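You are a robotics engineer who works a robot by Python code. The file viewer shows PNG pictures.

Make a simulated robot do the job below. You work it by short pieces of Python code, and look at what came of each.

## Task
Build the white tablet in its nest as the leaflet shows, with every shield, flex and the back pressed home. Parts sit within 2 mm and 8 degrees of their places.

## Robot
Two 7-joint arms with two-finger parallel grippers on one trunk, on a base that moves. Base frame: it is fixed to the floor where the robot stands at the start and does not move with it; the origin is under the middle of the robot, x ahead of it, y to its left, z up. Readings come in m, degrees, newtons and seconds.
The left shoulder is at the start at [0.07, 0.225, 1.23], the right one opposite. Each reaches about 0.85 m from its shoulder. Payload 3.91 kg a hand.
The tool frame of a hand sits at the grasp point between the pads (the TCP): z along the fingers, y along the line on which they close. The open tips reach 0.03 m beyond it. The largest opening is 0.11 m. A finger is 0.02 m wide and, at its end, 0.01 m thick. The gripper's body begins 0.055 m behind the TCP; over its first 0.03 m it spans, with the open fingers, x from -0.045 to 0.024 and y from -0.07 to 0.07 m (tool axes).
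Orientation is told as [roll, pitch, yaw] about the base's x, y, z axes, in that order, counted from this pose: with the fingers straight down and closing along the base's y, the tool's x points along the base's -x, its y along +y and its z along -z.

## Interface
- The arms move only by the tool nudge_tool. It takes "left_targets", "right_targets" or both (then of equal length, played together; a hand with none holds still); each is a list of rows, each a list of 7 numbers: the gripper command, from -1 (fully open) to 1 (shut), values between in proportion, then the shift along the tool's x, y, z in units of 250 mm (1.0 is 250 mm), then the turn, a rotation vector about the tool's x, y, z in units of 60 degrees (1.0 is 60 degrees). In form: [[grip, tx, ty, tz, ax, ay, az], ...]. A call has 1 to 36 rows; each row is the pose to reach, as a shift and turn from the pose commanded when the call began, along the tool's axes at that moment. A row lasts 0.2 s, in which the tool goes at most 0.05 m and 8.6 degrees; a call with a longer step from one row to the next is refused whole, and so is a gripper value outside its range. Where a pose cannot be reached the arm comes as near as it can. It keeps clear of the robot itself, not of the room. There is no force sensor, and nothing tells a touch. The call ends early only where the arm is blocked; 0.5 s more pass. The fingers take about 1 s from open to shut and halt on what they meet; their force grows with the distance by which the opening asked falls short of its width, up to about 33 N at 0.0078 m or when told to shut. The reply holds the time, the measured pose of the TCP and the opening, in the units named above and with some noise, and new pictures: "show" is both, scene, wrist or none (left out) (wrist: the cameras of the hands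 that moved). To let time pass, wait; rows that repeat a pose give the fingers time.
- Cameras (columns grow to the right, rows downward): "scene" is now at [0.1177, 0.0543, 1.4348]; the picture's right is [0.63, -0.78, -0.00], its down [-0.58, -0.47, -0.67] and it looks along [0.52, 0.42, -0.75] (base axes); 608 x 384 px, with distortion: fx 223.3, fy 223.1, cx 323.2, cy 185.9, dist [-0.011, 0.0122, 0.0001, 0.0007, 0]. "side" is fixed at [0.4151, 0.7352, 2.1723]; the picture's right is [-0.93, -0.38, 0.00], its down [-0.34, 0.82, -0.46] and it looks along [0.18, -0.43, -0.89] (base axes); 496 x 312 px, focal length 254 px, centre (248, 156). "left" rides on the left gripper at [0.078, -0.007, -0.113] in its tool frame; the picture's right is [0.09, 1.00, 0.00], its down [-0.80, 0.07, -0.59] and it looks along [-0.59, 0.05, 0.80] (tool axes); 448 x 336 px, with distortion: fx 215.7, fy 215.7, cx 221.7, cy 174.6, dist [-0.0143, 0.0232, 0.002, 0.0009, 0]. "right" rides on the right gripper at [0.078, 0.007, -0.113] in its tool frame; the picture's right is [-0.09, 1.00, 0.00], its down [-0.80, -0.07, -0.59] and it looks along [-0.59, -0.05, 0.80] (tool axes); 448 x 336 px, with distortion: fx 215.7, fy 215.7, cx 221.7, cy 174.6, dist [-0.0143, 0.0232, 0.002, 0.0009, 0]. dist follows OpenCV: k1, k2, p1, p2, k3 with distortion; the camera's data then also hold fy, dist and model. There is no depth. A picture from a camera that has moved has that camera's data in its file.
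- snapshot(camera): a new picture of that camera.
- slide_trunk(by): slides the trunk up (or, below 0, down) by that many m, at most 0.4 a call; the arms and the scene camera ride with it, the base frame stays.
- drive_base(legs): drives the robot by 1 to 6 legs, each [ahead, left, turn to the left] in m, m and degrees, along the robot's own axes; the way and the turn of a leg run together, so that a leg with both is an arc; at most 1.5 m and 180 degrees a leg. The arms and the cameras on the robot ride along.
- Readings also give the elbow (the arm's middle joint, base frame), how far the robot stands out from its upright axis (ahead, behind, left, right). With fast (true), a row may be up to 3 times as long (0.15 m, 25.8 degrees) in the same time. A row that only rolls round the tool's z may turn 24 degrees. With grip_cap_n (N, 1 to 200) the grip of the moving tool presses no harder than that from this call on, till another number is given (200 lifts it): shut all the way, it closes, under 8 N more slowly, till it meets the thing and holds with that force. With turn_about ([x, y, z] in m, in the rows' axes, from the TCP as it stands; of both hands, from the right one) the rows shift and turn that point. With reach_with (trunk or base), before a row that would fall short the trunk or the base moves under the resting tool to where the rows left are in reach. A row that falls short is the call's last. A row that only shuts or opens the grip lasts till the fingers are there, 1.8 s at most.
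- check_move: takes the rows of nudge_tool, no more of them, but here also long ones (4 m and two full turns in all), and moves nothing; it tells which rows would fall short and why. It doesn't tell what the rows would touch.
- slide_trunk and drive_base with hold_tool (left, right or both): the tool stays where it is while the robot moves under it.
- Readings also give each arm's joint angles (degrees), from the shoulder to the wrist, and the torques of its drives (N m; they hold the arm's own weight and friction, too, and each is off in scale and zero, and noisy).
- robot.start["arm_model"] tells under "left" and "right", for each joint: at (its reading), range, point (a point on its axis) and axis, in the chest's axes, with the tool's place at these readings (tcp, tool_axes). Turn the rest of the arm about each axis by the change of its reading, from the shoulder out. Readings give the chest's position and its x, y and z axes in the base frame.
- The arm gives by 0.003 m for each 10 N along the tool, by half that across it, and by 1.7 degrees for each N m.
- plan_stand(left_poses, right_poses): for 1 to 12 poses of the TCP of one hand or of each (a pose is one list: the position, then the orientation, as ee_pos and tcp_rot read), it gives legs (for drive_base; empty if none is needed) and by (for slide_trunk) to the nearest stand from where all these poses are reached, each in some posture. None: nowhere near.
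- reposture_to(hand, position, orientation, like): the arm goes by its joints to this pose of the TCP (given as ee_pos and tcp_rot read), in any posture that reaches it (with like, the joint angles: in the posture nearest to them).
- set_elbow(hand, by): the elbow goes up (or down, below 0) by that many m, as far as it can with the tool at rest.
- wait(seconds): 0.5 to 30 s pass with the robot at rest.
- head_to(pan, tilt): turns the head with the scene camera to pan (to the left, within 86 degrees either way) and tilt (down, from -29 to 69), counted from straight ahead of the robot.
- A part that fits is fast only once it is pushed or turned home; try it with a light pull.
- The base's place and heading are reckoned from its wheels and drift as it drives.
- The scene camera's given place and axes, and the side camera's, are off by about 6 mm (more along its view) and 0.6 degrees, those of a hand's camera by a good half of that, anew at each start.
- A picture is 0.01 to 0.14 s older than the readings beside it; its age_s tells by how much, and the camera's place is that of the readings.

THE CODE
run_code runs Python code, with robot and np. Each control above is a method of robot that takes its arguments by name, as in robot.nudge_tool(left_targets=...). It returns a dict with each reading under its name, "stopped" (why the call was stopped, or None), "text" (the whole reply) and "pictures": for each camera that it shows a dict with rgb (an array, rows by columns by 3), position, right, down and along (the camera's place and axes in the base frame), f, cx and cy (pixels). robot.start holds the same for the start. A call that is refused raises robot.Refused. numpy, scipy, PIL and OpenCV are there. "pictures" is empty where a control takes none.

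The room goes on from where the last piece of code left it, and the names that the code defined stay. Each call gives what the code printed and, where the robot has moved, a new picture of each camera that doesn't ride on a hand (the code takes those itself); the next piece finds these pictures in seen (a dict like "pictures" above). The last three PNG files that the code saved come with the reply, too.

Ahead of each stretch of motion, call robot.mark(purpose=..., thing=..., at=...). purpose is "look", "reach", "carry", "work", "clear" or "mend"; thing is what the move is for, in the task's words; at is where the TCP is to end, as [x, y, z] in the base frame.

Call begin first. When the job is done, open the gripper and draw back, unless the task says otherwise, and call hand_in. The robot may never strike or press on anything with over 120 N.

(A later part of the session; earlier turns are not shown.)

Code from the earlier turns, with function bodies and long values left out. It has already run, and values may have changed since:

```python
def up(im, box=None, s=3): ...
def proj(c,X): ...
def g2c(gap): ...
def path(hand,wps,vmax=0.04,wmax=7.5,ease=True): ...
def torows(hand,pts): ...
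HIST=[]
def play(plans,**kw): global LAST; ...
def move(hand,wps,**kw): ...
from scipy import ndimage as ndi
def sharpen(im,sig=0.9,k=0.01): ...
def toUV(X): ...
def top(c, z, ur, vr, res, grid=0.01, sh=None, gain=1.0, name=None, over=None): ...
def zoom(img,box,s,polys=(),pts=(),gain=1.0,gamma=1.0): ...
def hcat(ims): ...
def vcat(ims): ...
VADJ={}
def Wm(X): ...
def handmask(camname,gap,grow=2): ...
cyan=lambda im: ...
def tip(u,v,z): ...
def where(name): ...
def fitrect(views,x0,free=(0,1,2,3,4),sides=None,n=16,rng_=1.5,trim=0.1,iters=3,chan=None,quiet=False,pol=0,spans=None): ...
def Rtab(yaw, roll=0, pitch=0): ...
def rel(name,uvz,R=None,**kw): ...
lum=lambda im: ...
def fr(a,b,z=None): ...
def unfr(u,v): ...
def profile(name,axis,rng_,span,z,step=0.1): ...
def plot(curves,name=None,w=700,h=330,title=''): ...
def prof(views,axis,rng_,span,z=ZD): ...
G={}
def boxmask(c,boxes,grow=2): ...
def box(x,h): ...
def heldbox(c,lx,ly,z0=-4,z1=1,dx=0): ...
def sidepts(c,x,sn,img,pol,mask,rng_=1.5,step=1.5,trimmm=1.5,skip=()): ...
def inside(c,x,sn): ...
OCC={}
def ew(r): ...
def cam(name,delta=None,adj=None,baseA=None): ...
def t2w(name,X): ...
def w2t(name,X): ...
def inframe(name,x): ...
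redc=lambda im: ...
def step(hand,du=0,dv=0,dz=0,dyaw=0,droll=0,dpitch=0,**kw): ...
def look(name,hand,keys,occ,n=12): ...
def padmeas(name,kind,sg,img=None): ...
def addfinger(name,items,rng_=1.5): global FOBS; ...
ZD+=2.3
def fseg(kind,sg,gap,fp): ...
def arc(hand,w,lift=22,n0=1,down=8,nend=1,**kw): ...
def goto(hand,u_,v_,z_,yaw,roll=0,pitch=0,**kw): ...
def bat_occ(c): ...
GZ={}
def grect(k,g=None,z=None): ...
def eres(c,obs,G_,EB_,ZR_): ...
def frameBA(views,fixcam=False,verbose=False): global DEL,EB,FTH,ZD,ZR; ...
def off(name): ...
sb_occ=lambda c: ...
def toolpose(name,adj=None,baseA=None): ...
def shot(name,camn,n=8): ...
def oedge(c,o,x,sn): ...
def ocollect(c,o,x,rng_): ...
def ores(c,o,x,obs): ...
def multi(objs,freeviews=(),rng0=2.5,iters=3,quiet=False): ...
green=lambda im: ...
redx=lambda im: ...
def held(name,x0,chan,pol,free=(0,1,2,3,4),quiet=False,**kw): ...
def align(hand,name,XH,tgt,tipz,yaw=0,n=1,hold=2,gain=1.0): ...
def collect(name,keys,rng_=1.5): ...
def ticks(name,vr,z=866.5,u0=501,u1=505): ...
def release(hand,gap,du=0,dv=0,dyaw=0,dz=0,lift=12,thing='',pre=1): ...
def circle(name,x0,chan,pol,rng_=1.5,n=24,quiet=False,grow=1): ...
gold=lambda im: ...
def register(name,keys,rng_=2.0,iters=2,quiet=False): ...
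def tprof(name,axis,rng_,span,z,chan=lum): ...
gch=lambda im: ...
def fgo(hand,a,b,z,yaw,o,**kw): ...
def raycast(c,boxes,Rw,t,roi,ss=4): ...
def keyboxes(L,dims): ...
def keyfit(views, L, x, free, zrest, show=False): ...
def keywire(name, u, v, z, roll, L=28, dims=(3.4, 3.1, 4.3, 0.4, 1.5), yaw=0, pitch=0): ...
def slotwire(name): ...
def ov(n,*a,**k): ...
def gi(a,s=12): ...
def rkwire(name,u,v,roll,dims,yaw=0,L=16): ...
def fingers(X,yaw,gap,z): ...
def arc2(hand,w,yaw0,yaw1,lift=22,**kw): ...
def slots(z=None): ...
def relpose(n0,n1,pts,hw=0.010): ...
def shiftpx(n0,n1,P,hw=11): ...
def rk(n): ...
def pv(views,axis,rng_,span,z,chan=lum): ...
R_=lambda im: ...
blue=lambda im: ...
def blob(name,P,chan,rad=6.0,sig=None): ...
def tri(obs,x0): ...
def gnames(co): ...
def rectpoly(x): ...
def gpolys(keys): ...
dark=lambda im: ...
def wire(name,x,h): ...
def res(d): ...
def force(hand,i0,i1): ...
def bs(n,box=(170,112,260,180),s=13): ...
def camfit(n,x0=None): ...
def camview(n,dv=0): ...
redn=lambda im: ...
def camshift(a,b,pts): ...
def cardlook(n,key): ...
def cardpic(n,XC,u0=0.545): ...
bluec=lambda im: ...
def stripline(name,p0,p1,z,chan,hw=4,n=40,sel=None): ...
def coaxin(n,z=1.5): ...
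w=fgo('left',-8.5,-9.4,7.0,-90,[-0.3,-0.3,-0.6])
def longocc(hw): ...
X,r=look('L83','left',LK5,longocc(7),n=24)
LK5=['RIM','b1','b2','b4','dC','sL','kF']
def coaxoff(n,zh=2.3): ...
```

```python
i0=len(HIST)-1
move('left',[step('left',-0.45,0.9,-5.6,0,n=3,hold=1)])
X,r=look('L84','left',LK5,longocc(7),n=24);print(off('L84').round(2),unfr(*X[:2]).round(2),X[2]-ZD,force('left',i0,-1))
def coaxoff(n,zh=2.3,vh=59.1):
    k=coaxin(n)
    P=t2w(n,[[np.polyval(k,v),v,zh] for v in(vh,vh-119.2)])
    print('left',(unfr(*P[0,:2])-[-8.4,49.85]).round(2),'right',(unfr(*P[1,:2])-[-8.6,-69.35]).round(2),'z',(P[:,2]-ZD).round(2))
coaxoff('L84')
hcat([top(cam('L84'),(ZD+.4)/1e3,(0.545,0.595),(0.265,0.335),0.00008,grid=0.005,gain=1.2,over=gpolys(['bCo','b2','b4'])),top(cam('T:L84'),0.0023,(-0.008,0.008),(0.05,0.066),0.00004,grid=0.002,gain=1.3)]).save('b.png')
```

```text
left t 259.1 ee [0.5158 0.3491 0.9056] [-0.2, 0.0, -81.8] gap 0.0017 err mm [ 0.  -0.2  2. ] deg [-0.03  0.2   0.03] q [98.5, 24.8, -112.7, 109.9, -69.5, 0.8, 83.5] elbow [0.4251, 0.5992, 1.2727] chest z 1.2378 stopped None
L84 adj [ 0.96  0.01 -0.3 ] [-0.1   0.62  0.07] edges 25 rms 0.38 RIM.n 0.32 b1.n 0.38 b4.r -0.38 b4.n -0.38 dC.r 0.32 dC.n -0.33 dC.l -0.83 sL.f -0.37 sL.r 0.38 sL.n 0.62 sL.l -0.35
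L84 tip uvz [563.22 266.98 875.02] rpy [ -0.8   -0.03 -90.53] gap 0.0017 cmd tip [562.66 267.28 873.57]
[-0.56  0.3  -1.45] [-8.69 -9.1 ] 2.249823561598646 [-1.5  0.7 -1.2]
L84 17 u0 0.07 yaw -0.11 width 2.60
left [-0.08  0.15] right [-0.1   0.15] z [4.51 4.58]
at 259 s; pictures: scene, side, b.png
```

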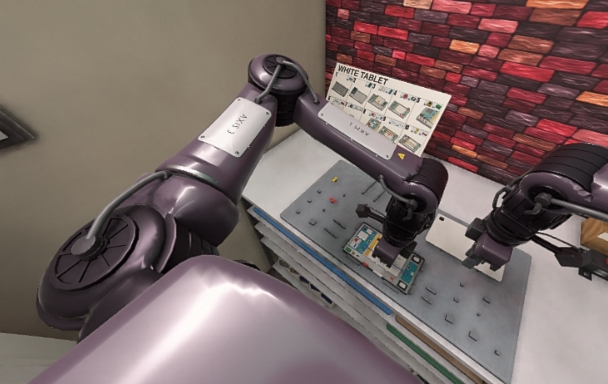

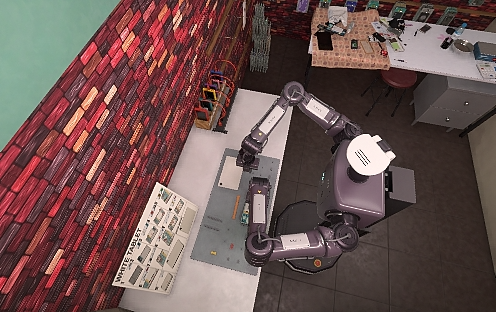

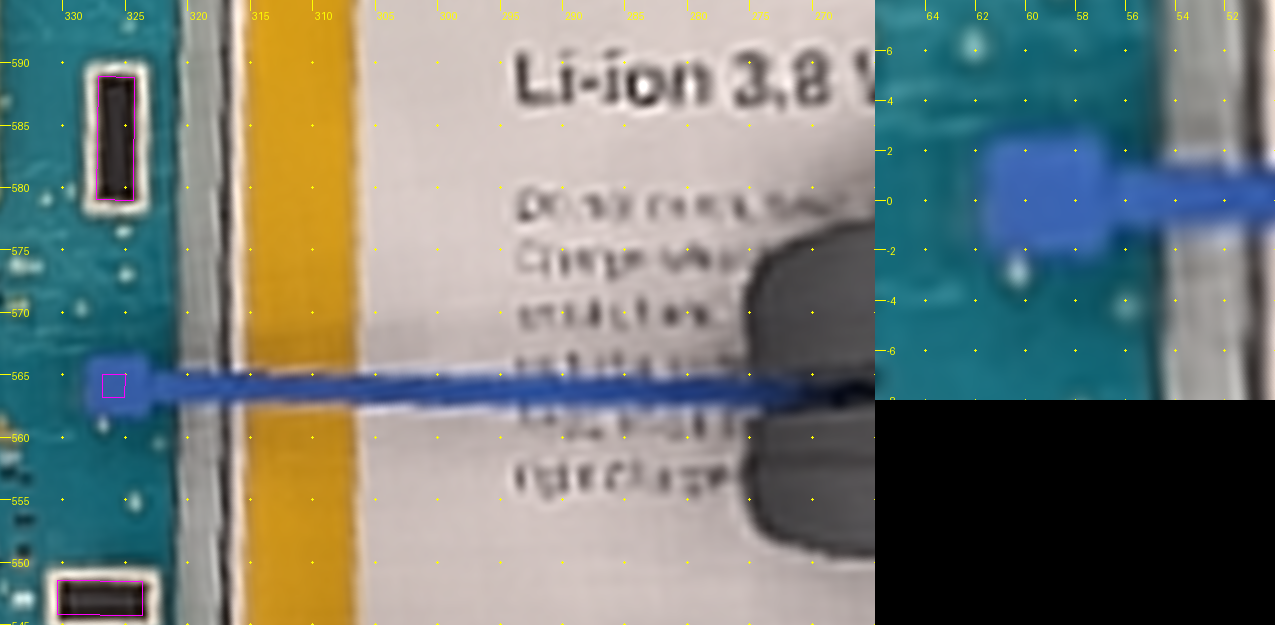

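```python
w=step('left',0,0,-0.8)
move('left',[dict(w,n=1,hold=1)]);print(force('left',i0,-1))
robot.mark(purpose='clear',thing='blue coax flex',at=list(tip(*fr(-8.5,-9.4),ZD+1.5)))
move('left',[dict(g=g2c(0.0065),gnow=True,hold=3)])
X,r=look('L85','left',LK5,longocc(7),n=24);print(off('L85').round(2),unfr(*X[:2]).round(2),X[2]-ZD,force('left',i0,-1))
def laid(n,a,chan,z,b0=-60,b1=44,hw=4):
    s=stripline(n,fr(a,b0),fr(a,b1),ZD+z,chan,hw=hw);ab=np.array([unfr(*p[:2]) for p in s]);k=np.polyfit(ab[:,1],ab[:,0],1);print(n,len(s),'b range',ab[:,1].min().round(),ab[:,1].max().round(),'a at left %.2f right %.2f'%(np.polyval(k,49.85),np.polyval(k,-69.35)),'width %.1f'%np.median(s[:,2]))
laid('L85',-8.5,bluec,1.7)
top(cam('L85'),(ZD+2)/1e3,(0.545,0.585),(0.195,0.335),0.0001,grid=0.005,gain=1.2,over=gpolys(['bCo','b2','b4','sCo']),name='b.png')
```

```text
left t 259.8 ee [0.5157 0.3491 0.9055] [-0.2, 0.0, -81.8] gap 0.0017 err mm [-0.1 -0.2  2.7] deg [-0.03  0.2   0.03] q [98.4, 24.8, -112.7, 109.9, -69.5, 0.7, 83.5] elbow [0.4251, 0.5992, 1.2727] chest z 1.2378 stopped None
[-1.2 -0.1 -5.3]
left t 261.2 ee [0.5159 0.3485 0.9042] [0.0, 0.0, -82.0] gap 0.0072 err mm [ 0.1 -0.8  1.4] deg [ 0.    0.   -0.17] q [98.4, 24.9, -112.7, 110.0, -69.5, 0.7, 83.5] elbow [0.4231, 0.6004, 1.2705] chest z 1.2378 stopped None
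L85 adj [0.74 0.35 0.61] [-0.03  0.51  0.13] edges 25 rms 0.29 b1.n 0.36 b4.r -0.40 b4.n -0.44 dC.l -0.80 sL.r 0.36 sL.n 0.59 sL.l -0.33
L85 tip uvz [562.53 266.94 874.73] rpy [ -0.61   0.01 -90.55] gap 0.0072 cmd tip [562.66 267.28 872.77]
[ 0.13  0.34 -1.96] [-9.38 -9.14] 1.9638458429204775 [-0.4  0.1 -4.7]
L85 16 b range 4.0 44.0 a at left -8.73 right -9.08 width 2.6
at 261 s; pictures: scene, side, b.png
```

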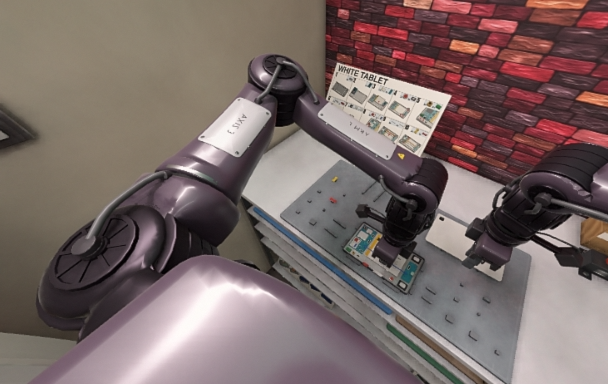

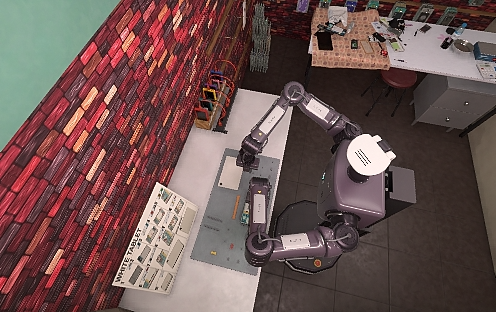

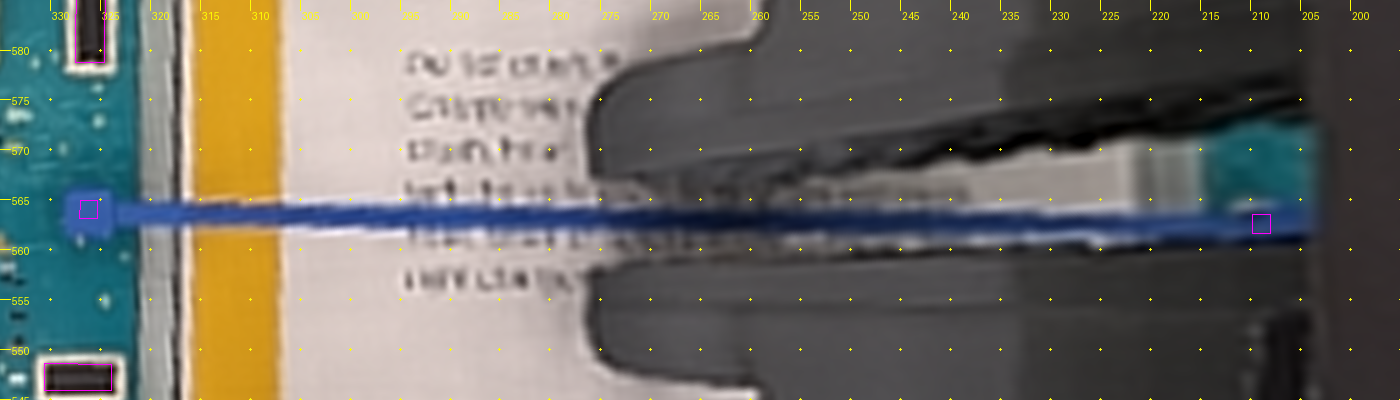

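```python
robot.mark(purpose='work',thing='blue coax flex',at=list(tip(*fr(-8.5,52),ZD+2)))
o=[-0.3,-0.3,-0.8]
move('left',[step('left',0,0,9,n=2),fgo('left',-8.5,46,9,-90,o,g=1.0,gnow=True,n=2),fgo('left',-8.5,51.5,5.5,-90,o,n=2,hold=1)])
iF=len(HIST)-1
LK6=['RIM','b1','b2','b4','dC','sL','kF','kN']
def pl(n,hand='left',keys=None):
    X,r=look(n,hand,keys or LK6,lambda c:[],n=16);print(off(n).round(2),'frame',unfr(*X[:2]).round(2),round(X[2]-ZD,2),'force',force(hand,iF,-1));return X
pl('L86')
move('left',[step('left',0,0,-3.8,n=3,hold=1)])
pl('L87')
hcat([zoom(sharpen(cam(n)['rgbf'],.7,.02),(170,90,280,170),7,gain=1.2) for n in ['L86','L87']]).save('a.png')
```

```text
left t 263.2 ee [0.5071 0.4091 0.9065] [0.0, 0.0, -81.9] gap 0.0 err mm [-0.6  0.3 -1. ] deg [ 0.    0.   -0.07] q [101.5, 35.9, -116.0, 115.2, -68.8, 0.1, 77.1] elbow [0.3884, 0.6489, 1.2761] chest z 1.2353 stopped None
L86 adj [ 1.42  0.02 -0.1 ] [0.02 0.43 0.03] edges 24 rms 0.40 RIM.l -0.30 b1.n 0.53 b1.l 0.39 b4.l 0.59 dC.f 0.31 sL.n 0.39 kF.r -0.77 kF.l 0.47 kN.f -0.46 kN.r 1.58 kN.n -0.42
L86 tip uvz [564.59 327.82 877.08] rpy [ -0.39   0.15 -90.62] gap 0.0 cmd tip [563.68 327.28 877.47]
[-0.91 -0.55  0.39] frame [-7.89 51.75] 4.31 force [0. 0. 0.]
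left t 264.1 ee [0.5077 0.4098 0.9057] [0.1, -0.1, -81.9] gap 0.0 err mm [0. 1. 2.] deg [-0.08 -0.11 -0.07] q [101.3, 35.8, -116.0, 115.0, -68.6, -0.1, 77.0] elbow [0.3873, 0.6475, 1.2776] chest z 1.2354 stopped None
L87 adj [ 1.5  -0.7   0.42] [-0.02  0.47 -0.16] edges 24 rms 0.35 b1.f 0.43 b1.l 0.56 sL.f -0.32 sL.n 0.69 kF.r -0.33 kN.f -0.51 kN.r -0.58 kN.n -0.66 kN.l -0.44
L87 tip uvz [564.8  327.01 875.99] rpy [ -0.28   0.01 -90.84] gap 0.0 cmd tip [563.68 327.28 873.67]
[-1.12  0.27 -2.32] frame [-7.68 50.94] 3.22 force [-0.3  1.1 -3.7]
at 264 s; pictures: scene, side, a.png
```

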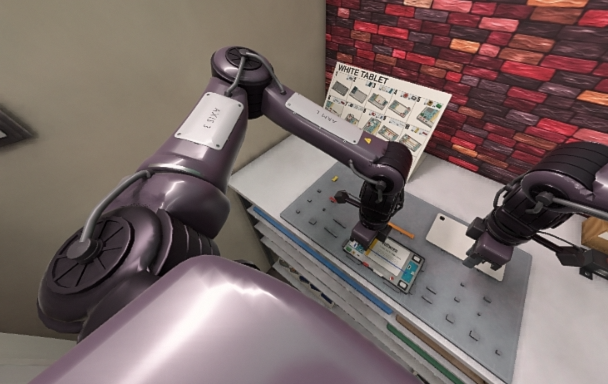

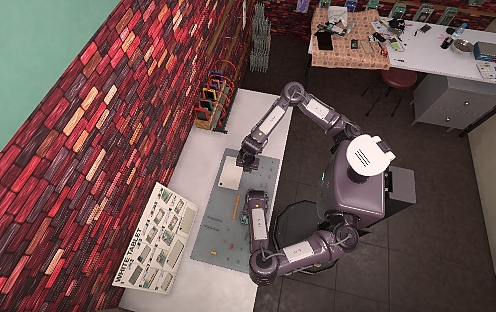

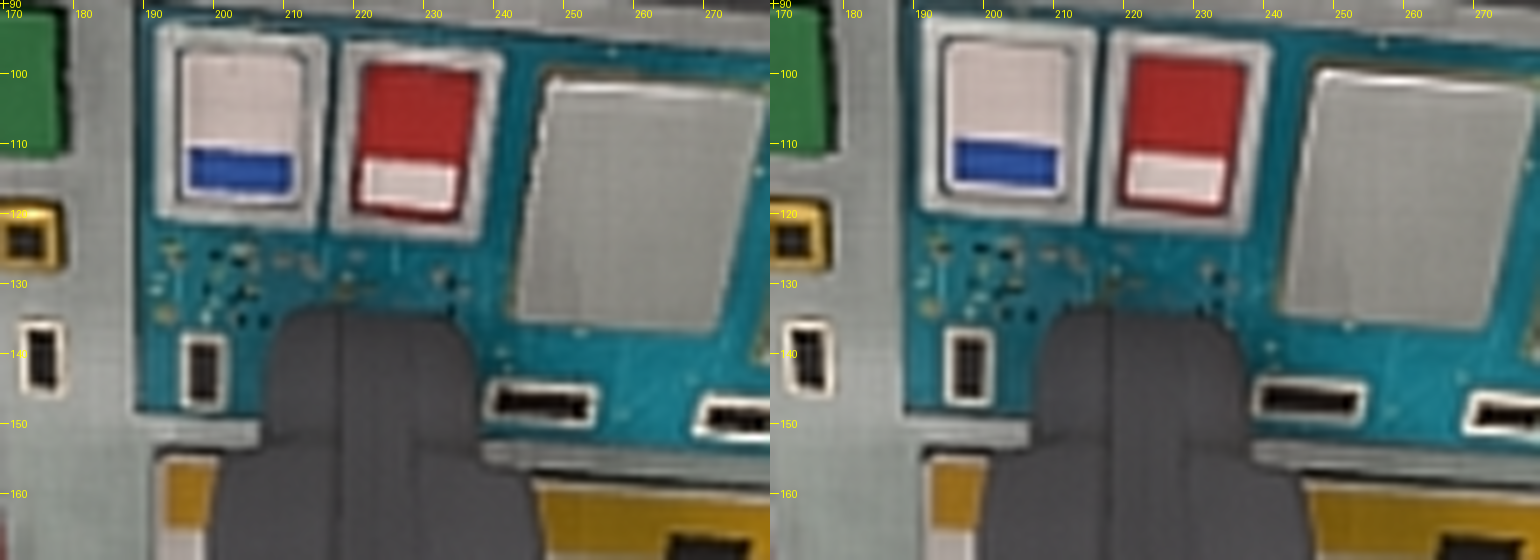

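```python
move('left',[step('left',0.4,0,-4.8,n=3,hold=2)])
pl('L88')
def dcam(a,b,pts):
    s=camshift(a,b,pts);d=(toUV(cam(b)['position'])-toUV(cam(a)['position']))*1e3+s;print('true move',d.round(2))
BP=[[*fr(-22.5,74),ZD],[*fr(-5.5,74),ZD],[*fr(-44,64.5),ZD+2],[*fr(-42.6,50.3),ZD],[*fr(33.4,49.8),ZD],[*fr(42.3,80.7),ZD+3],[*fr(-44,86),ZD+2],[*fr(28,85),ZD]]
dcam('L87','L88',BP)
```

```text
left t 268.6 ee [0.508  0.4097 0.9052] [0.4, 0.1, -81.9] gap 0.0 err mm [-0.1  0.9  6.3] deg [ 0.16 -0.38 -0.07] q [101.1, 35.7, -116.0, 114.7, -68.6, -0.2, 76.7] elbow [0.3878, 0.6473, 1.2752] chest z 1.2342 stopped None
L88 adj [ 1.69 -0.66  0.65] [ 0.01  0.79 -0.25] edges 24 rms 0.41 b1.f 0.42 b1.r 0.41 b1.l 0.46 sL.f -0.48 sL.n 0.81 kF.r -0.39 kN.f -0.45 kN.r 1.90 kN.n -0.98 kN.l -0.35
L88 tip uvz [565.17 326.91 875.71] rpy [ -0.42   0.16 -90.93] gap 0.0 cmd tip [564.08 327.28 868.87]
[-1.09  0.37 -6.85] frame [-7.3  50.85] 2.95 force [  1.2  -0.1 -15.3]
camera shift vs reading [-0.    0.08  0.19] rms 0.1 8
true move [ 0.82 -0.39  0.15]
at 269 s; pictures: scene, side
```

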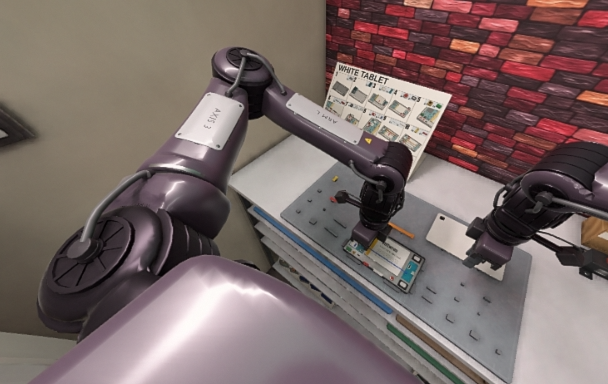

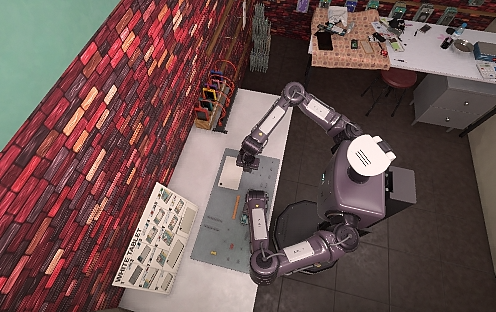

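```python
robot.mark(purpose='clear',thing='blue coax flex',at=list(tip(640,500,915)))
move('left',[step('left',0,0,7,n=2),step('left',0,8,20,n=1),goto('left',600,440,915,-120,g=g2c(0.02))])
robot.mark(purpose='reach',thing='orange flex',at=list(tip(666.2,295.7,874.5)))
pl_=path('left',[goto('left',714,545,905,-178)])
pr=path('right',[goto('right',667.5,290,897,-268.3,v=0.028),goto('right',666.2+2.0,295.7+2.3,883.5,-268.3,n=2,hold=1)])
print(robot.check_move(right_targets=torows('right',pr))['text'],robot.check_move(left_targets=torows('left',pl_))['text'],len(pr),len(pl_))
play({'right':pr,'left':pl_})
shot('R57','right',24);where('R57');print(off('R57'));shot('L89','left',24);where('L89')
up(np.clip(cam('R57')['rgbf'],0,255).astype(np.uint8),None,2).save('a.png')
up(np.clip(cam('L89')['rgbf'],0,255).astype(np.uint8),None,2).save('b.png')
```

```text
left t 271.0 ee [0.5268 0.5266 0.9441] [0.1, -0.1, -111.4] gap 0.0196 err mm [ 0.3  0.9 -0.9] deg [-0.13 -0.06 -0.1 ] q [112.0, 52.6, -122.1, 112.3, -71.5, 6.8, 27.4] elbow [0.3118, 0.7058, 1.2965] chest z 1.234 stopped None
every row is in reach every row is in reach 10 8
right t 274.1 ee [0.6142 0.3922 0.9134] [0.0, 0.1, 100.5] gap 0.0179 err mm [-1.2 -3.4 -0.1] deg [-0.1  -0.02  0.1 ] q [98.6, -13.7, -117.7, 60.1, -67.4, 21.5, 73.9] elbow [0.4966, 0.1356, 1.272] chest z 1.2354 stopped None
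left t 274.1 ee [0.6235 0.6465 0.9355] [0.1, -0.1, -169.4] gap 0.0196 err mm [ 0.2 -0.2  0.5] deg [-0.12  0.08 -0.1 ] q [108.1, 45.3, -127.3, 77.9, -68.7, 17.1, -55.9] elbow [0.3465, 0.681, 1.2945] chest z 1.2354 stopped None
R57 tip uvz [665.98 294.01 883.01] rpy [ 0.15  0.06 91.79] gap 0.0179 cmd tip [668.2 298.  883.5]
[2.21592602 3.99390043 0.48944925]
L89 tip uvz [714.45 545.18 905.39] rpy [   0.04   -0.08 -178.08] gap 0.0196 cmd tip [714. 545. 905.]
at 274 s; pictures: scene, side, a.png, b.png
```

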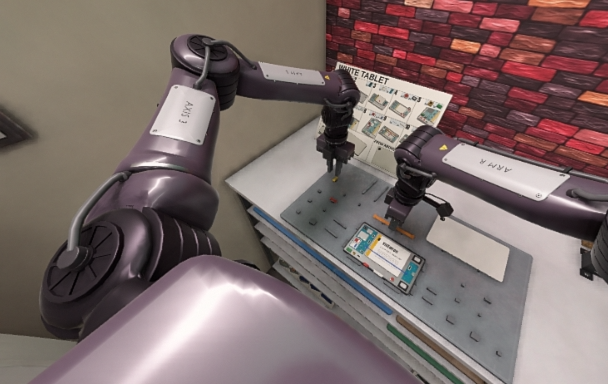

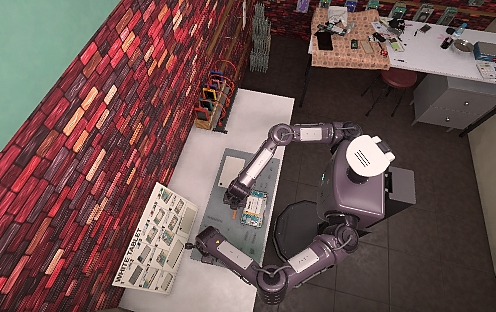

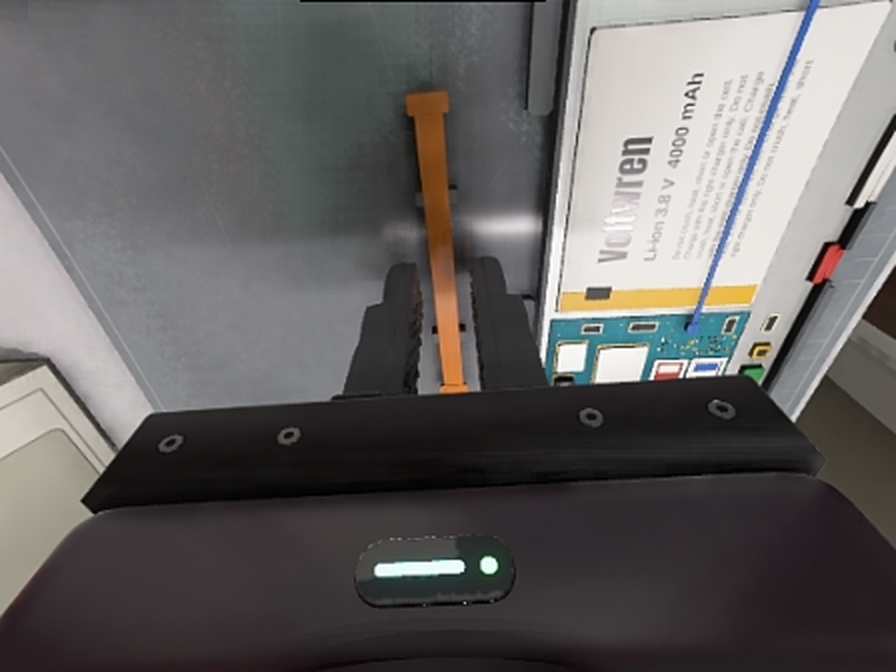

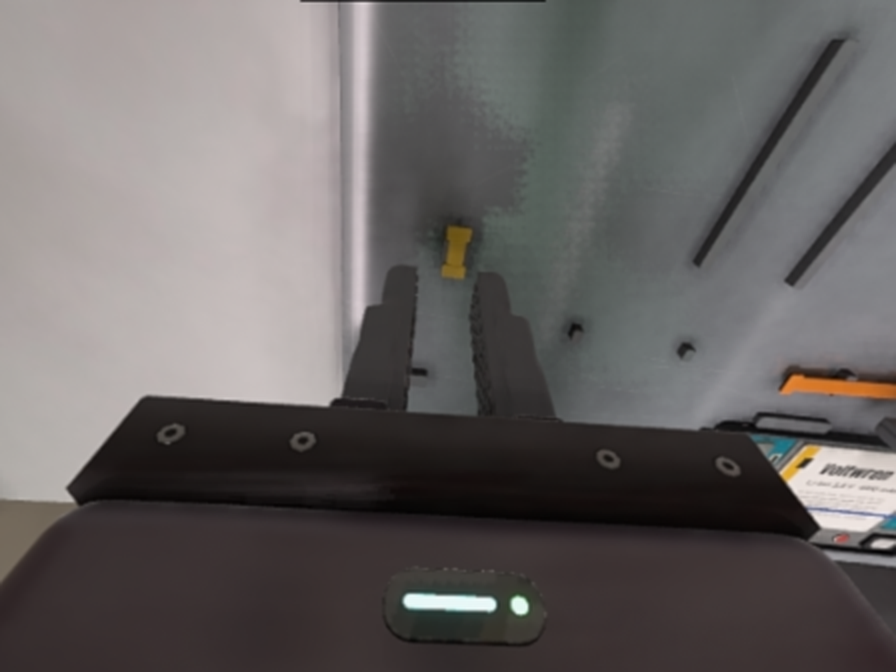

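```python
import inspect
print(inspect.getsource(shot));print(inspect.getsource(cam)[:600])
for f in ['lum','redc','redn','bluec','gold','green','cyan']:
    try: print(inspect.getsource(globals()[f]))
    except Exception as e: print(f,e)
c=cam('R57');where('R57')
zoom(c['rgbf'],(0,0,448,336),2.5).save('a.png')
top(c,0.8757,(0.64,0.69),(0.22,0.37),0.00014,name='b.png')
```

```text
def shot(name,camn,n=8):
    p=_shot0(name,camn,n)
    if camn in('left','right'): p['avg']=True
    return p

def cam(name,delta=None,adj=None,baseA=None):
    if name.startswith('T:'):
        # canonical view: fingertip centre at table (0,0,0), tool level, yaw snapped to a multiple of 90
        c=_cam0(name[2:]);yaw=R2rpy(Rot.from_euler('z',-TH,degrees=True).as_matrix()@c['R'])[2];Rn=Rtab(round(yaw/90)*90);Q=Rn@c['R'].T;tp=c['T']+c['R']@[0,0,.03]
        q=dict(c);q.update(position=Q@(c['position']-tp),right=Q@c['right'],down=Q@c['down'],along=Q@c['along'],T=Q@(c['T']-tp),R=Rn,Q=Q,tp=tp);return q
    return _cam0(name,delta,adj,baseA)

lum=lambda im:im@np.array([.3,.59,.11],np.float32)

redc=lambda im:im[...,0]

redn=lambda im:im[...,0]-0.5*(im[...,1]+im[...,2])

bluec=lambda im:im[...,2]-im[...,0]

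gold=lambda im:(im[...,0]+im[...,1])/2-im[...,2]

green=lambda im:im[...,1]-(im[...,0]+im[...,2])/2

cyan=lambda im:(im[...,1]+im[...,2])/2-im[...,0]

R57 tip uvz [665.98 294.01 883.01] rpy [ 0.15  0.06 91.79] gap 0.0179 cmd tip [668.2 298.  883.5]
at 274 s; pictures: a.png, b.png
```

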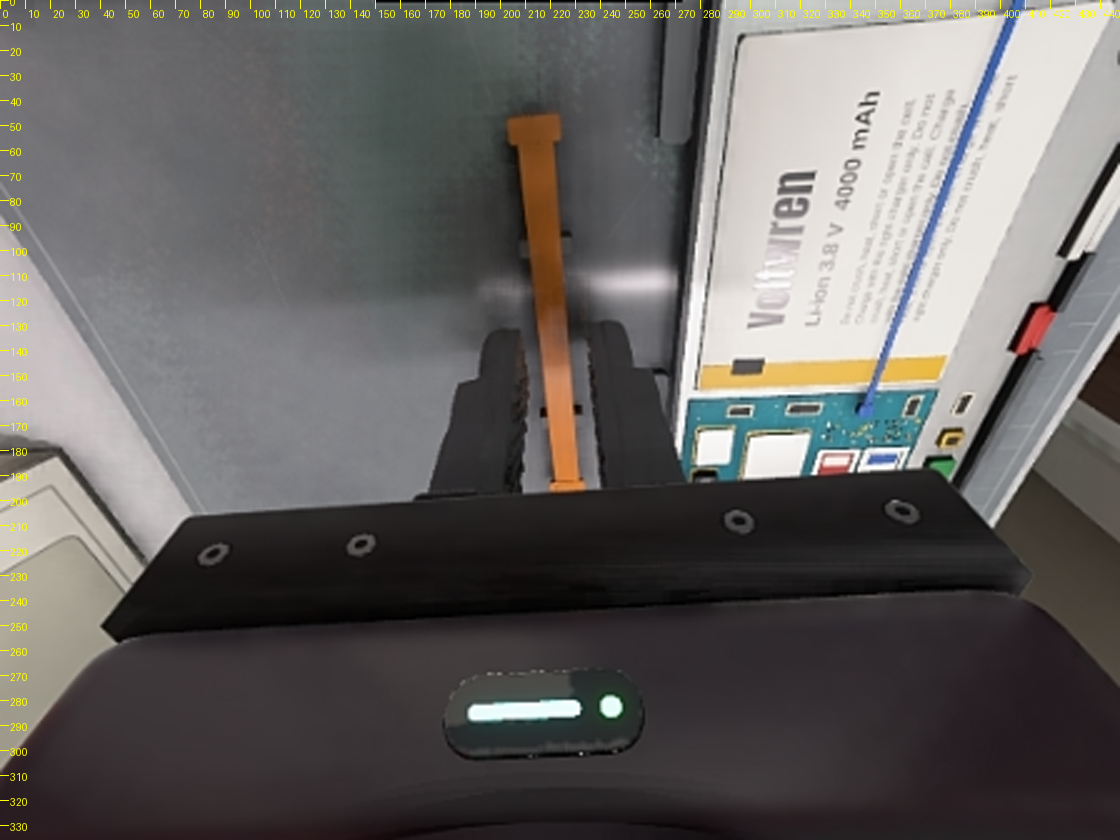

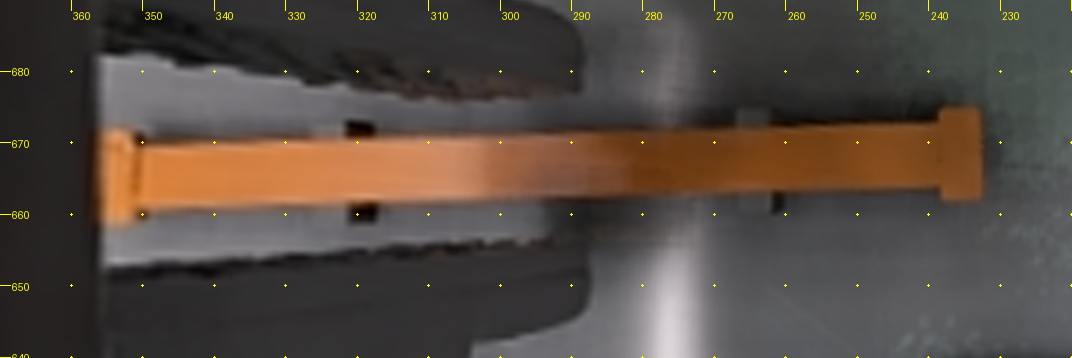

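```python
orange=lambda im:im[...,0]-im[...,2]
def stripedges(name,p0,p1,z,chan,hw=8,n=40):
    c=cam(name);g=chan(c['rgbf']);p0=np.array(p0,float);p1=np.array(p1,float);e=(p1-p0)/np.linalg.norm(p1-p0);nr=np.array([e[1],-e[0]]);xs=np.arange(-hw,hw+.01,.1);out=[]
    m=handmask(c['cam'],c['gap'],1)
    for t in np.linspace(0,1,n):
        P=p0+(p1-p0)*t;pts=np.array([np.c_[P+xs[:,None]*nr+d*e,np.full(len(xs),z)] for d in(-.7,0,.7)]);q=proj(c,Wm(pts.reshape(-1,3)/1e3))
        if (q[:,0]<2).any() or (q[:,0]>445).any() or (q[:,1]<3).any() or (q[:,1]>333).any() or m[q[:,1].round().astype(int),q[:,0].round().astype(int)].any(): continue
        v=ndi.map_coordinates(g,[q[:,1],q[:,0]],order=3).reshape(3,-1).mean(0);v=v-np.r_[v[:5],v[-5:]].mean()
        pk=np.median(v[len(v)//2-20:len(v)//2+20])
        if pk<10: continue
        w=np.clip(v/pk*2-.5,0,1);x=(w*xs).sum()/w.sum();out.append([*(P+x*nr),w.sum()*.1])
    return np.array(out)
for z in (875.2,875.7,876.2):
    s=stripedges('R57',(668,242),(665,346),z,orange);k=np.polyfit(s[:,1]-294,s[:,0],1);print(z,len(s),'u@294 %.2f yaw %.2f width %.2f'%(k[1],-np.degrees(np.arctan(k[0])),np.median(s[:,2])),np.std(s[:,0]-np.polyval(k,s[:,1]-294)).round(2), s[:5,2].mean().round(2), s[-5:,2].mean().round(2))
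def lprof(name,p0,p1,z,chan,w=(-3,3)):
    c=cam(name);g=chan(c['rgbf']);p0=np.array(p0,float);p1=np.array(p1,float);L=np.linalg.norm(p1-p0);e=(p1-p0)/L;nr=np.array([e[1],-e[0]]);ts=np.arange(0,L,.1)
    pts=np.array([np.c_[p0+ts[:,None]*e+d*nr,np.full(len(ts),z)] for d in np.linspace(*w,7)]);q=proj(c,Wm(pts.reshape(-1,3)/1e3))
    v=ndi.map_coordinates(g,[q[:,1],q[:,0]],order=3).reshape(7,-1).mean(0);k=int(abs(e[1])>abs(e[0]));return p0[k]+ts*e[k],v,name
plot([lprof('R57',(668.6,226),(668.1,244),876.2,orange),lprof('R57',(668.6,226),(668.1,244),876.2,orange,w=(5.2,5.8)),lprof('R57',(668.6,226),(668.1,244),876.2,orange,w=(-5.8,-5.2))]).save('a.png')
plot([lprof('R57',(665.3,344),(664.8,362),876.2,orange),lprof('R57',(665.3,344),(664.8,362),876.2,orange,w=(5.2,5.8)),lprof('R57',(665.3,344),(664.8,362),876.2,lum)]).save('b.png')
print([ (h[0],toUV(h[1]+h[2]@[0,0,.03]).round(4).tolist(),round(h[3],2)) for h in HIST[-24:]])
```

```text
875.2 33 u@294 666.90 yaw 1.57 width 9.06 0.05 9.12 8.99
875.7 33 u@294 666.88 yaw 1.58 width 9.04 0.05 9.09 8.96
876.2 33 u@294 666.86 yaw 1.58 width 9.00 0.05 9.06 8.93
[('left', [0.6417, 0.5503, 0.8739], 1.0), ('left', [0.5669, 0.354, 0.8773], 1.0), ('left', [0.5668, 0.354, 0.8741], 1.0), ('left', [0.5668, 0.3538, 0.8743], 0.74), ('left', [0.5918, 0.5508, 0.881], 0.62), ('left', [0.5923, 0.5504, 0.8738], 0.62), ('left', [0.5923, 0.5504, 0.8738], 1.0), ('left', [0.5497, 0.3538, 0.8767], 1.0), ('left', [0.5496, 0.3538, 0.8727], 1.0), ('left', [0.5496, 0.3541, 0.8727], 0.74), ('left', [0.5518, 0.3541, 0.8827], 0.74), ('left', [0.6782, 0.4448, 0.8835], 0.74), ('left', [0.6786, 0.4442, 0.8739], 0.74), ('left', [0.6786, 0.4442, 0.8731], 0.99), ('left', [0.5631, 0.2664, 0.8792], 0.99), ('left', [0.5627, 0.2673, 0.8736], 0.99), ('left', [0.5627, 0.2673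, 0.8728], 0.99), ('left', [0.5627, 0.2673, 0.8728], 0.88), ('left', [0.5637, 0.3273, 0.8775], 1.0), ('left', [0.5637, 0.3273, 0.8737], 1.0), ('left', [0.5641, 0.3273, 0.8689], 1.0), ('left', [0.6, 0.44, 0.915], 0.64), ('right', [0.6682, 0.298, 0.8835], 0.67), ('left', [0.714, 0.545, 0.905], 0.64)]
at 274 s; pictures: a.png, b.png
```

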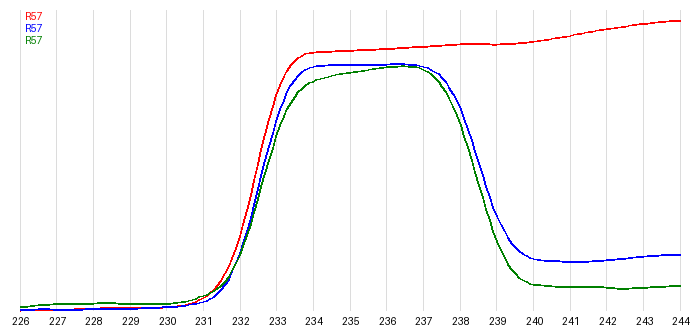

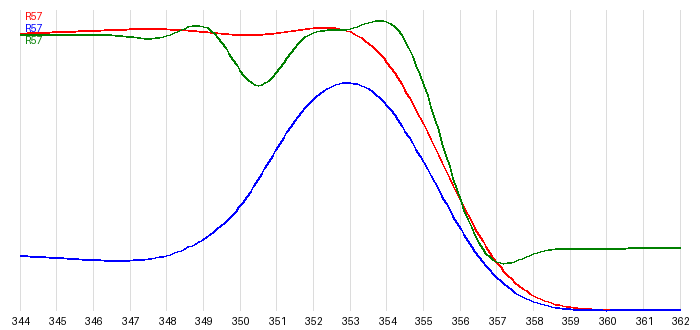

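```python
robot.mark(purpose='reach',thing='orange flex',at=[float(x) for x in tip(666.9,294.8,873.6)])
move('right',[step('right',0.9,0.8,-9.3,-0.2,n=2,hold=2)])
shot('R58','right',12);where('R58')
s=stripedges('T:R58',(1.3,-50),(-1.3,50),2.0,orange);k=np.polyfit(s[:,1],s[:,0],1);print(len(s),'u0 %.2f yaw %.2f width %.2f'%(k[1],-np.degrees(np.arctan(k[0])),np.median(s[:,2])))
c=cam('R58');zoom(c['rgbf'],(150,0,290,210),5).save('a.png')
```

```text
right t 275.0 ee [0.6133 0.3932 0.9037] [0.1, 0.1, 100.0] gap 0.0179 err mm [-2.9 -3.4 -0.5] deg [-0.12  0.08 -0.2 ] q [97.4, -14.3, -118.4, 58.8, -67.0, 21.2, 74.1] elbow [0.4969, 0.1368, 1.2628] chest z 1.2354 stopped None
R58 tip uvz [666.34 295.47 873.86] rpy [ 0.21  0.15 91.26] gap 0.0179 cmd tip [669.1 298.8 874.2]
15 u0 0.23 yaw 0.34 width 8.95
at 275 s; pictures: scene, side, a.png
```

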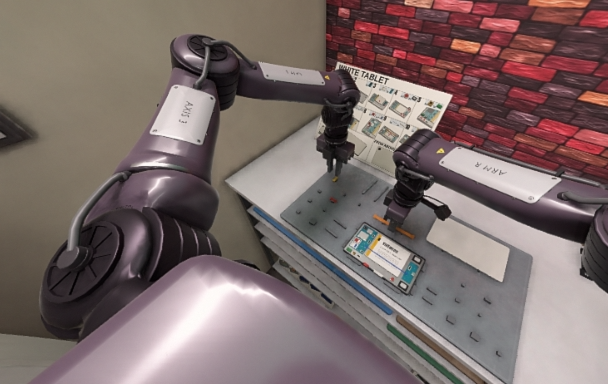

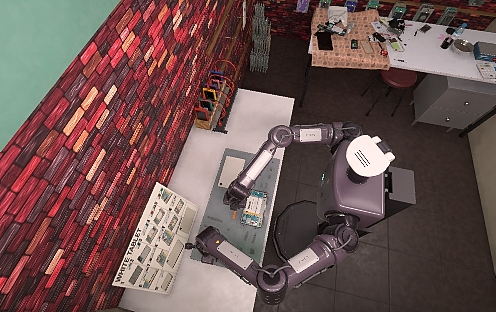

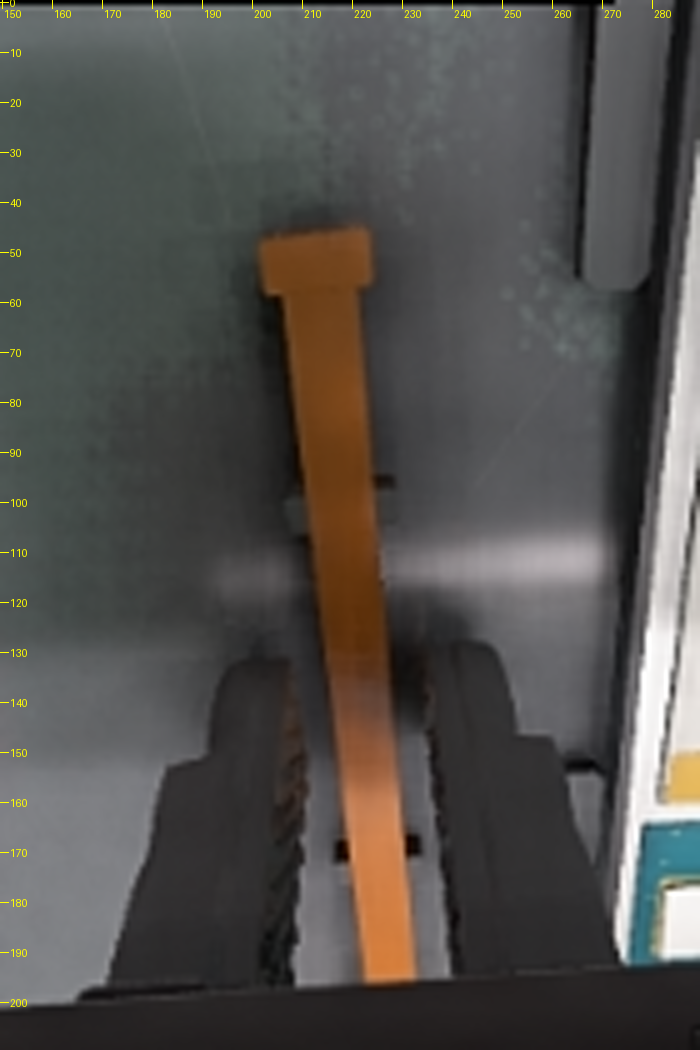

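```python
move('right',[step('right',0.2,0,-0.4,0.2,g=g2c(0.0065),gnow=True,hold=5)],grip_cap_n=8)
shot('R59','right',12);where('R59')
s=stripedges('T:R59',(0,-50),(0,50),2.0,orange,hw=7);k=np.polyfit(s[:,1],s[:,0],1);print(len(s),'u0 %.2f yaw %.2f width %.2f'%(k[1],-np.degrees(np.arctan(k[0])),np.median(s[:,2])))
c=cam('R59');hcat([zoom(cam('R58')['rgbf'],(170,30,270,210),5),zoom(c['rgbf'],(170,30,270,210),5)]).save('a.png')
```

```text
right t 276.3 ee [0.6154 0.3949 0.9039] [0.3, 0.2, 100.6] gap 0.0078 err mm [-1.  -1.7  0.1] deg [-0.25  0.26  0.2 ] q [97.3, -15.0, -118.7, 57.8, -67.1, 21.9, 73.2] elbow [0.4954, 0.1452, 1.263] chest z 1.2354 stopped None
R59 tip uvz [667.69 296.57 874.23] rpy [ 0.4   0.21 91.83] gap 0.0078 cmd tip [669.3 298.8 873.8]
15 u0 -0.02 yaw -0.08 width 9.00
at 276 s; pictures: scene, side, a.png
```

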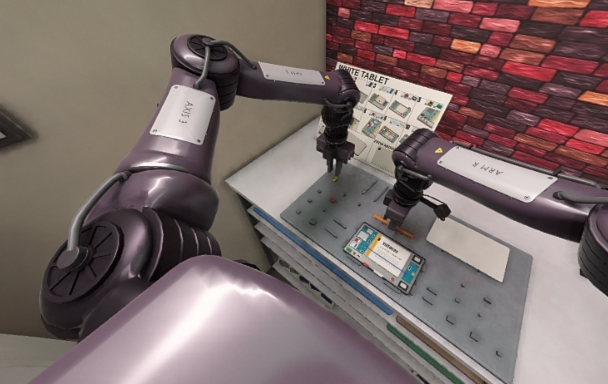

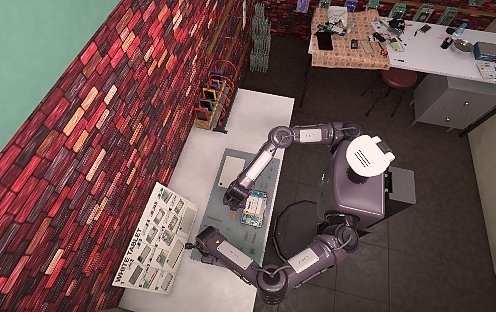

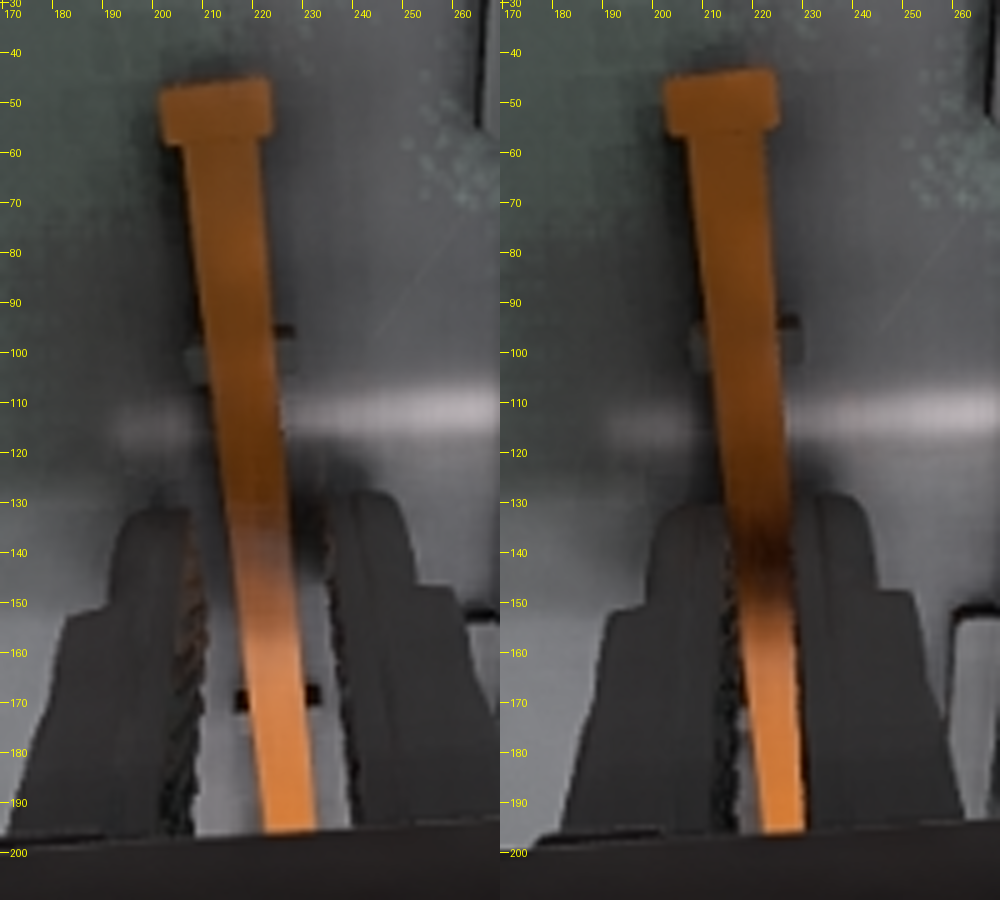

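```python
def headv(n,v0=-61,zh=2.0,u0=0):
    xs,v,_=lprof('T:'+n,(u0,v0-9),(u0,v0+9),zh,orange,w=(5.1,5.8));_,v2,_=lprof('T:'+n,(u0,v0-9),(u0,v0+9),zh,orange,w=(-5.8,-5.1));v=v+v2
    i=np.argmax(v);lo=(v[:15].mean()+v[i])/2;hi=(v[-15:].mean()+v[i])/2
    a=xs[:i][np.argmin(abs(v[:i]-lo))];b=xs[i:][np.argmin(abs(v[i:]-hi))];return round(a,2),round(b,2),round((a+b)/2,2)
print(headv('R59'))
vh=headv('R59')[2]
w=fgo('right',11.45,-69.4-vh,6.5,90,(1.3,2.3,-0.4))
robot.mark(purpose='carry',thing='orange flex',at=[float(x) for x in tip(*fr(11.45,-69.4-vh),ZD+1.3)])
move('right',arc('right',w,lift=14,n0=2,nend=2)+[dict(hold=1)])
shot('R60','right',16);where('R60')
c=cam('R60');zoom(c['rgbf'],(0,0,448,230),2.6).save('a.png');print(headv('R60'))
```

```text
(np.float64(-63.1), np.float64(-57.2), np.float64(-60.15))
right t 278.4 ee [0.5366 0.3521 0.9092] [0.2, 0.2, 98.3] gap 0.0078 err mm [-0.7 -2.2  0.3] deg [-0.23  0.17  0.13] q [100.0, -2.5, -112.0, 87.2, -68.3, 11.0, 89.8] elbow [0.5147, 0.0803, 1.2772] chest z 1.2304 stopped None
R60 tip uvz [583.03 265.92 878.93] rpy [ 0.33  0.3  89.59] gap 0.0078 cmd tip [584.66 268.94 878.87]
(np.float64(-63.1), np.float64(-57.4), np.float64(-60.25))
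at 278 s; pictures: scene, side, a.png
```

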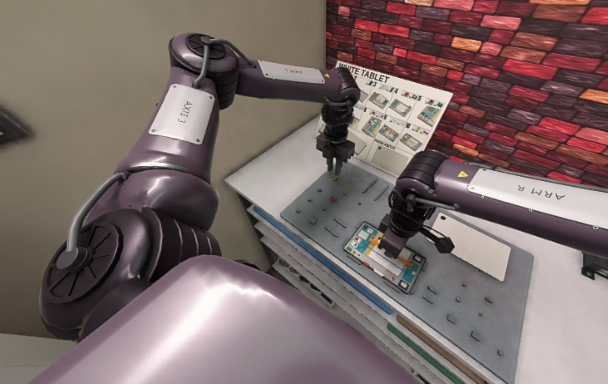

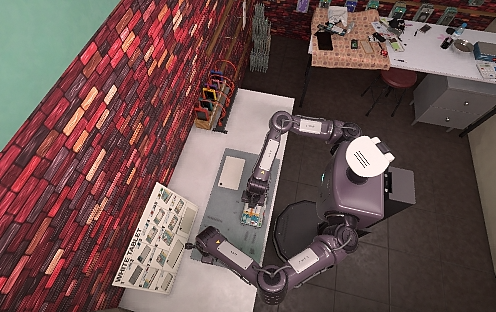

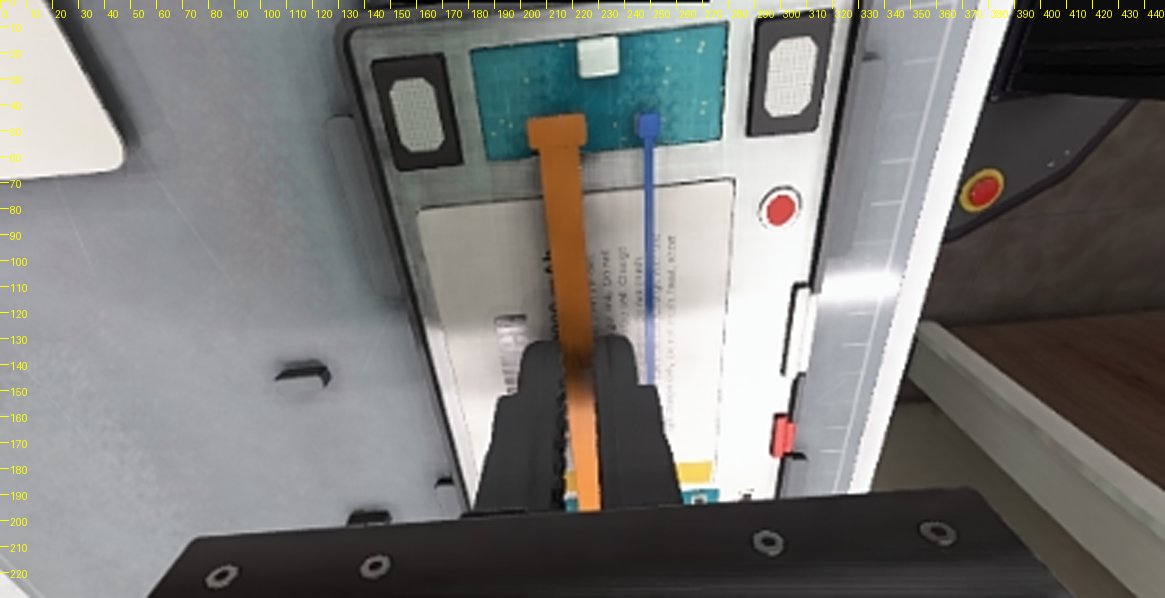

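```python
for k in G: print(k,np.round(G[k],2).tolist(), GZ.get(k) if isinstance(GZ,dict) else None)
OCC['R60']=longocc(15);register('R60',['RIM','S','SF','SN','gN','gF','B']);where('R60');print(off('R60'))
def orangeoff(n,zh=2.0):
    s=stripedges('T:'+n,(0,-52),(0,55),zh-.5,orange,hw=7);k=np.polyfit(s[:,1],s[:,0],1);vh=headv(n,zh=zh)[2]
    P=t2w(n,[[np.polyval(k,v),v,zh] for v in(vh+119.25,vh)])
    print(n,len(s),'in hand u0 %.2f yaw %.2f w %.2f vh %.2f'%(k[1],-np.degrees(np.arctan(k[0])),np.median(s[:,2]),vh),'left',(unfr(*P[0,:2])-[11.47,49.84]).round(2),'right',(unfr(*P[1,:2])-[11.4,-69.43]).round(2),'z',(P[:,2]-ZD).round(2))
orangeoff('R60')
c=cam('R60');zoom(c['rgbf'],(120,0,330,200),5,polys=[proj(c,Wm(p)) for p in gpolys(['S','SF','SN','gN','gF','B','sBig','sCo','b2','bCo','b4'])]).save('a.png')
```

```text
M [9.23, 66.37, 85.0, 44.82] None
B [9.16, -7.71, 80.79, 96.69] None
SF [43.17, -75.62, 16.84, 22.71] None
S [1.13, -75.59, 56.7, 22.77] None
SN [-40.9, -75.56, 16.87, 22.7] None
J [-43.91, 80.33, 9.74, 14.69] None
X [-43.88, 64.21, 7.63, 7.84] None
RIM [1.1, 0.36, 107.5, 185.42] None
cB [17.44, 72.72, 20.62, 24.58] -0.6830972151906788
cM [40.35, 64.7, 11.69, 14.68] -0.7394468419681239
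cS [42.32, 80.69, 7.68, 7.64] -0.6437793249804862
sBig [11.4, -69.43, 9.9, 2.79] 0.0707527360443927
sCo [-8.7, -69.33, 1.93, 1.83] -0.1815243167095473
gN [-40.55, -75.23, 10.08, 14.11] 2.627062817638789
gF [42.95, -75.46, 10.23, 14.26] 2.1933243579452926
b1 [33.41, 49.81, 7.11, 2.99] 0.265508755336541
b2 [11.47, 49.84, 9.84, 2.93] 0.3826413573253131
bCo [-8.34, 49.85, 1.83, 1.79] 0.6657082175917065
b4 [-25.29, 50.82, 2.72, 6.77] 0.6917895576466647
dC [-42.61, 50.34, 2.91, 6.75] 0.7274076945747386
kF [-5.48, 77.73, 11.54, 15.44] 0.4643809576730995
kN [-22.5, 77.71, 12.63, 15.59] 0.3728382125228443
sL [-44.0, 64.73, 3.86, 3.79] 2.229590646074294
R60 adj [ 0.21  0.12 -0.62] [-0.57 -0.28 -0.11] edges 26 rms 0.22 RIM.r 0.43 gF.n 0.30 gF.l 0.32 B.f -0.54 B.r -0.31
R60 tip uvz [583.36 265.68 878.31] rpy [ 0.13  0.91 89.48] gap 0.0078 cmd tip [584.66 268.94 878.87]
[1.30700714 3.26046736 0.56248099]
R60 15 in hand u0 0.02 yaw -0.07 w 8.91 vh -60.25 left [ 0.07 -1.03] right [ 0.02 -0.99] z [6.6  8.49]
at 278 s; pictures: a.png
```

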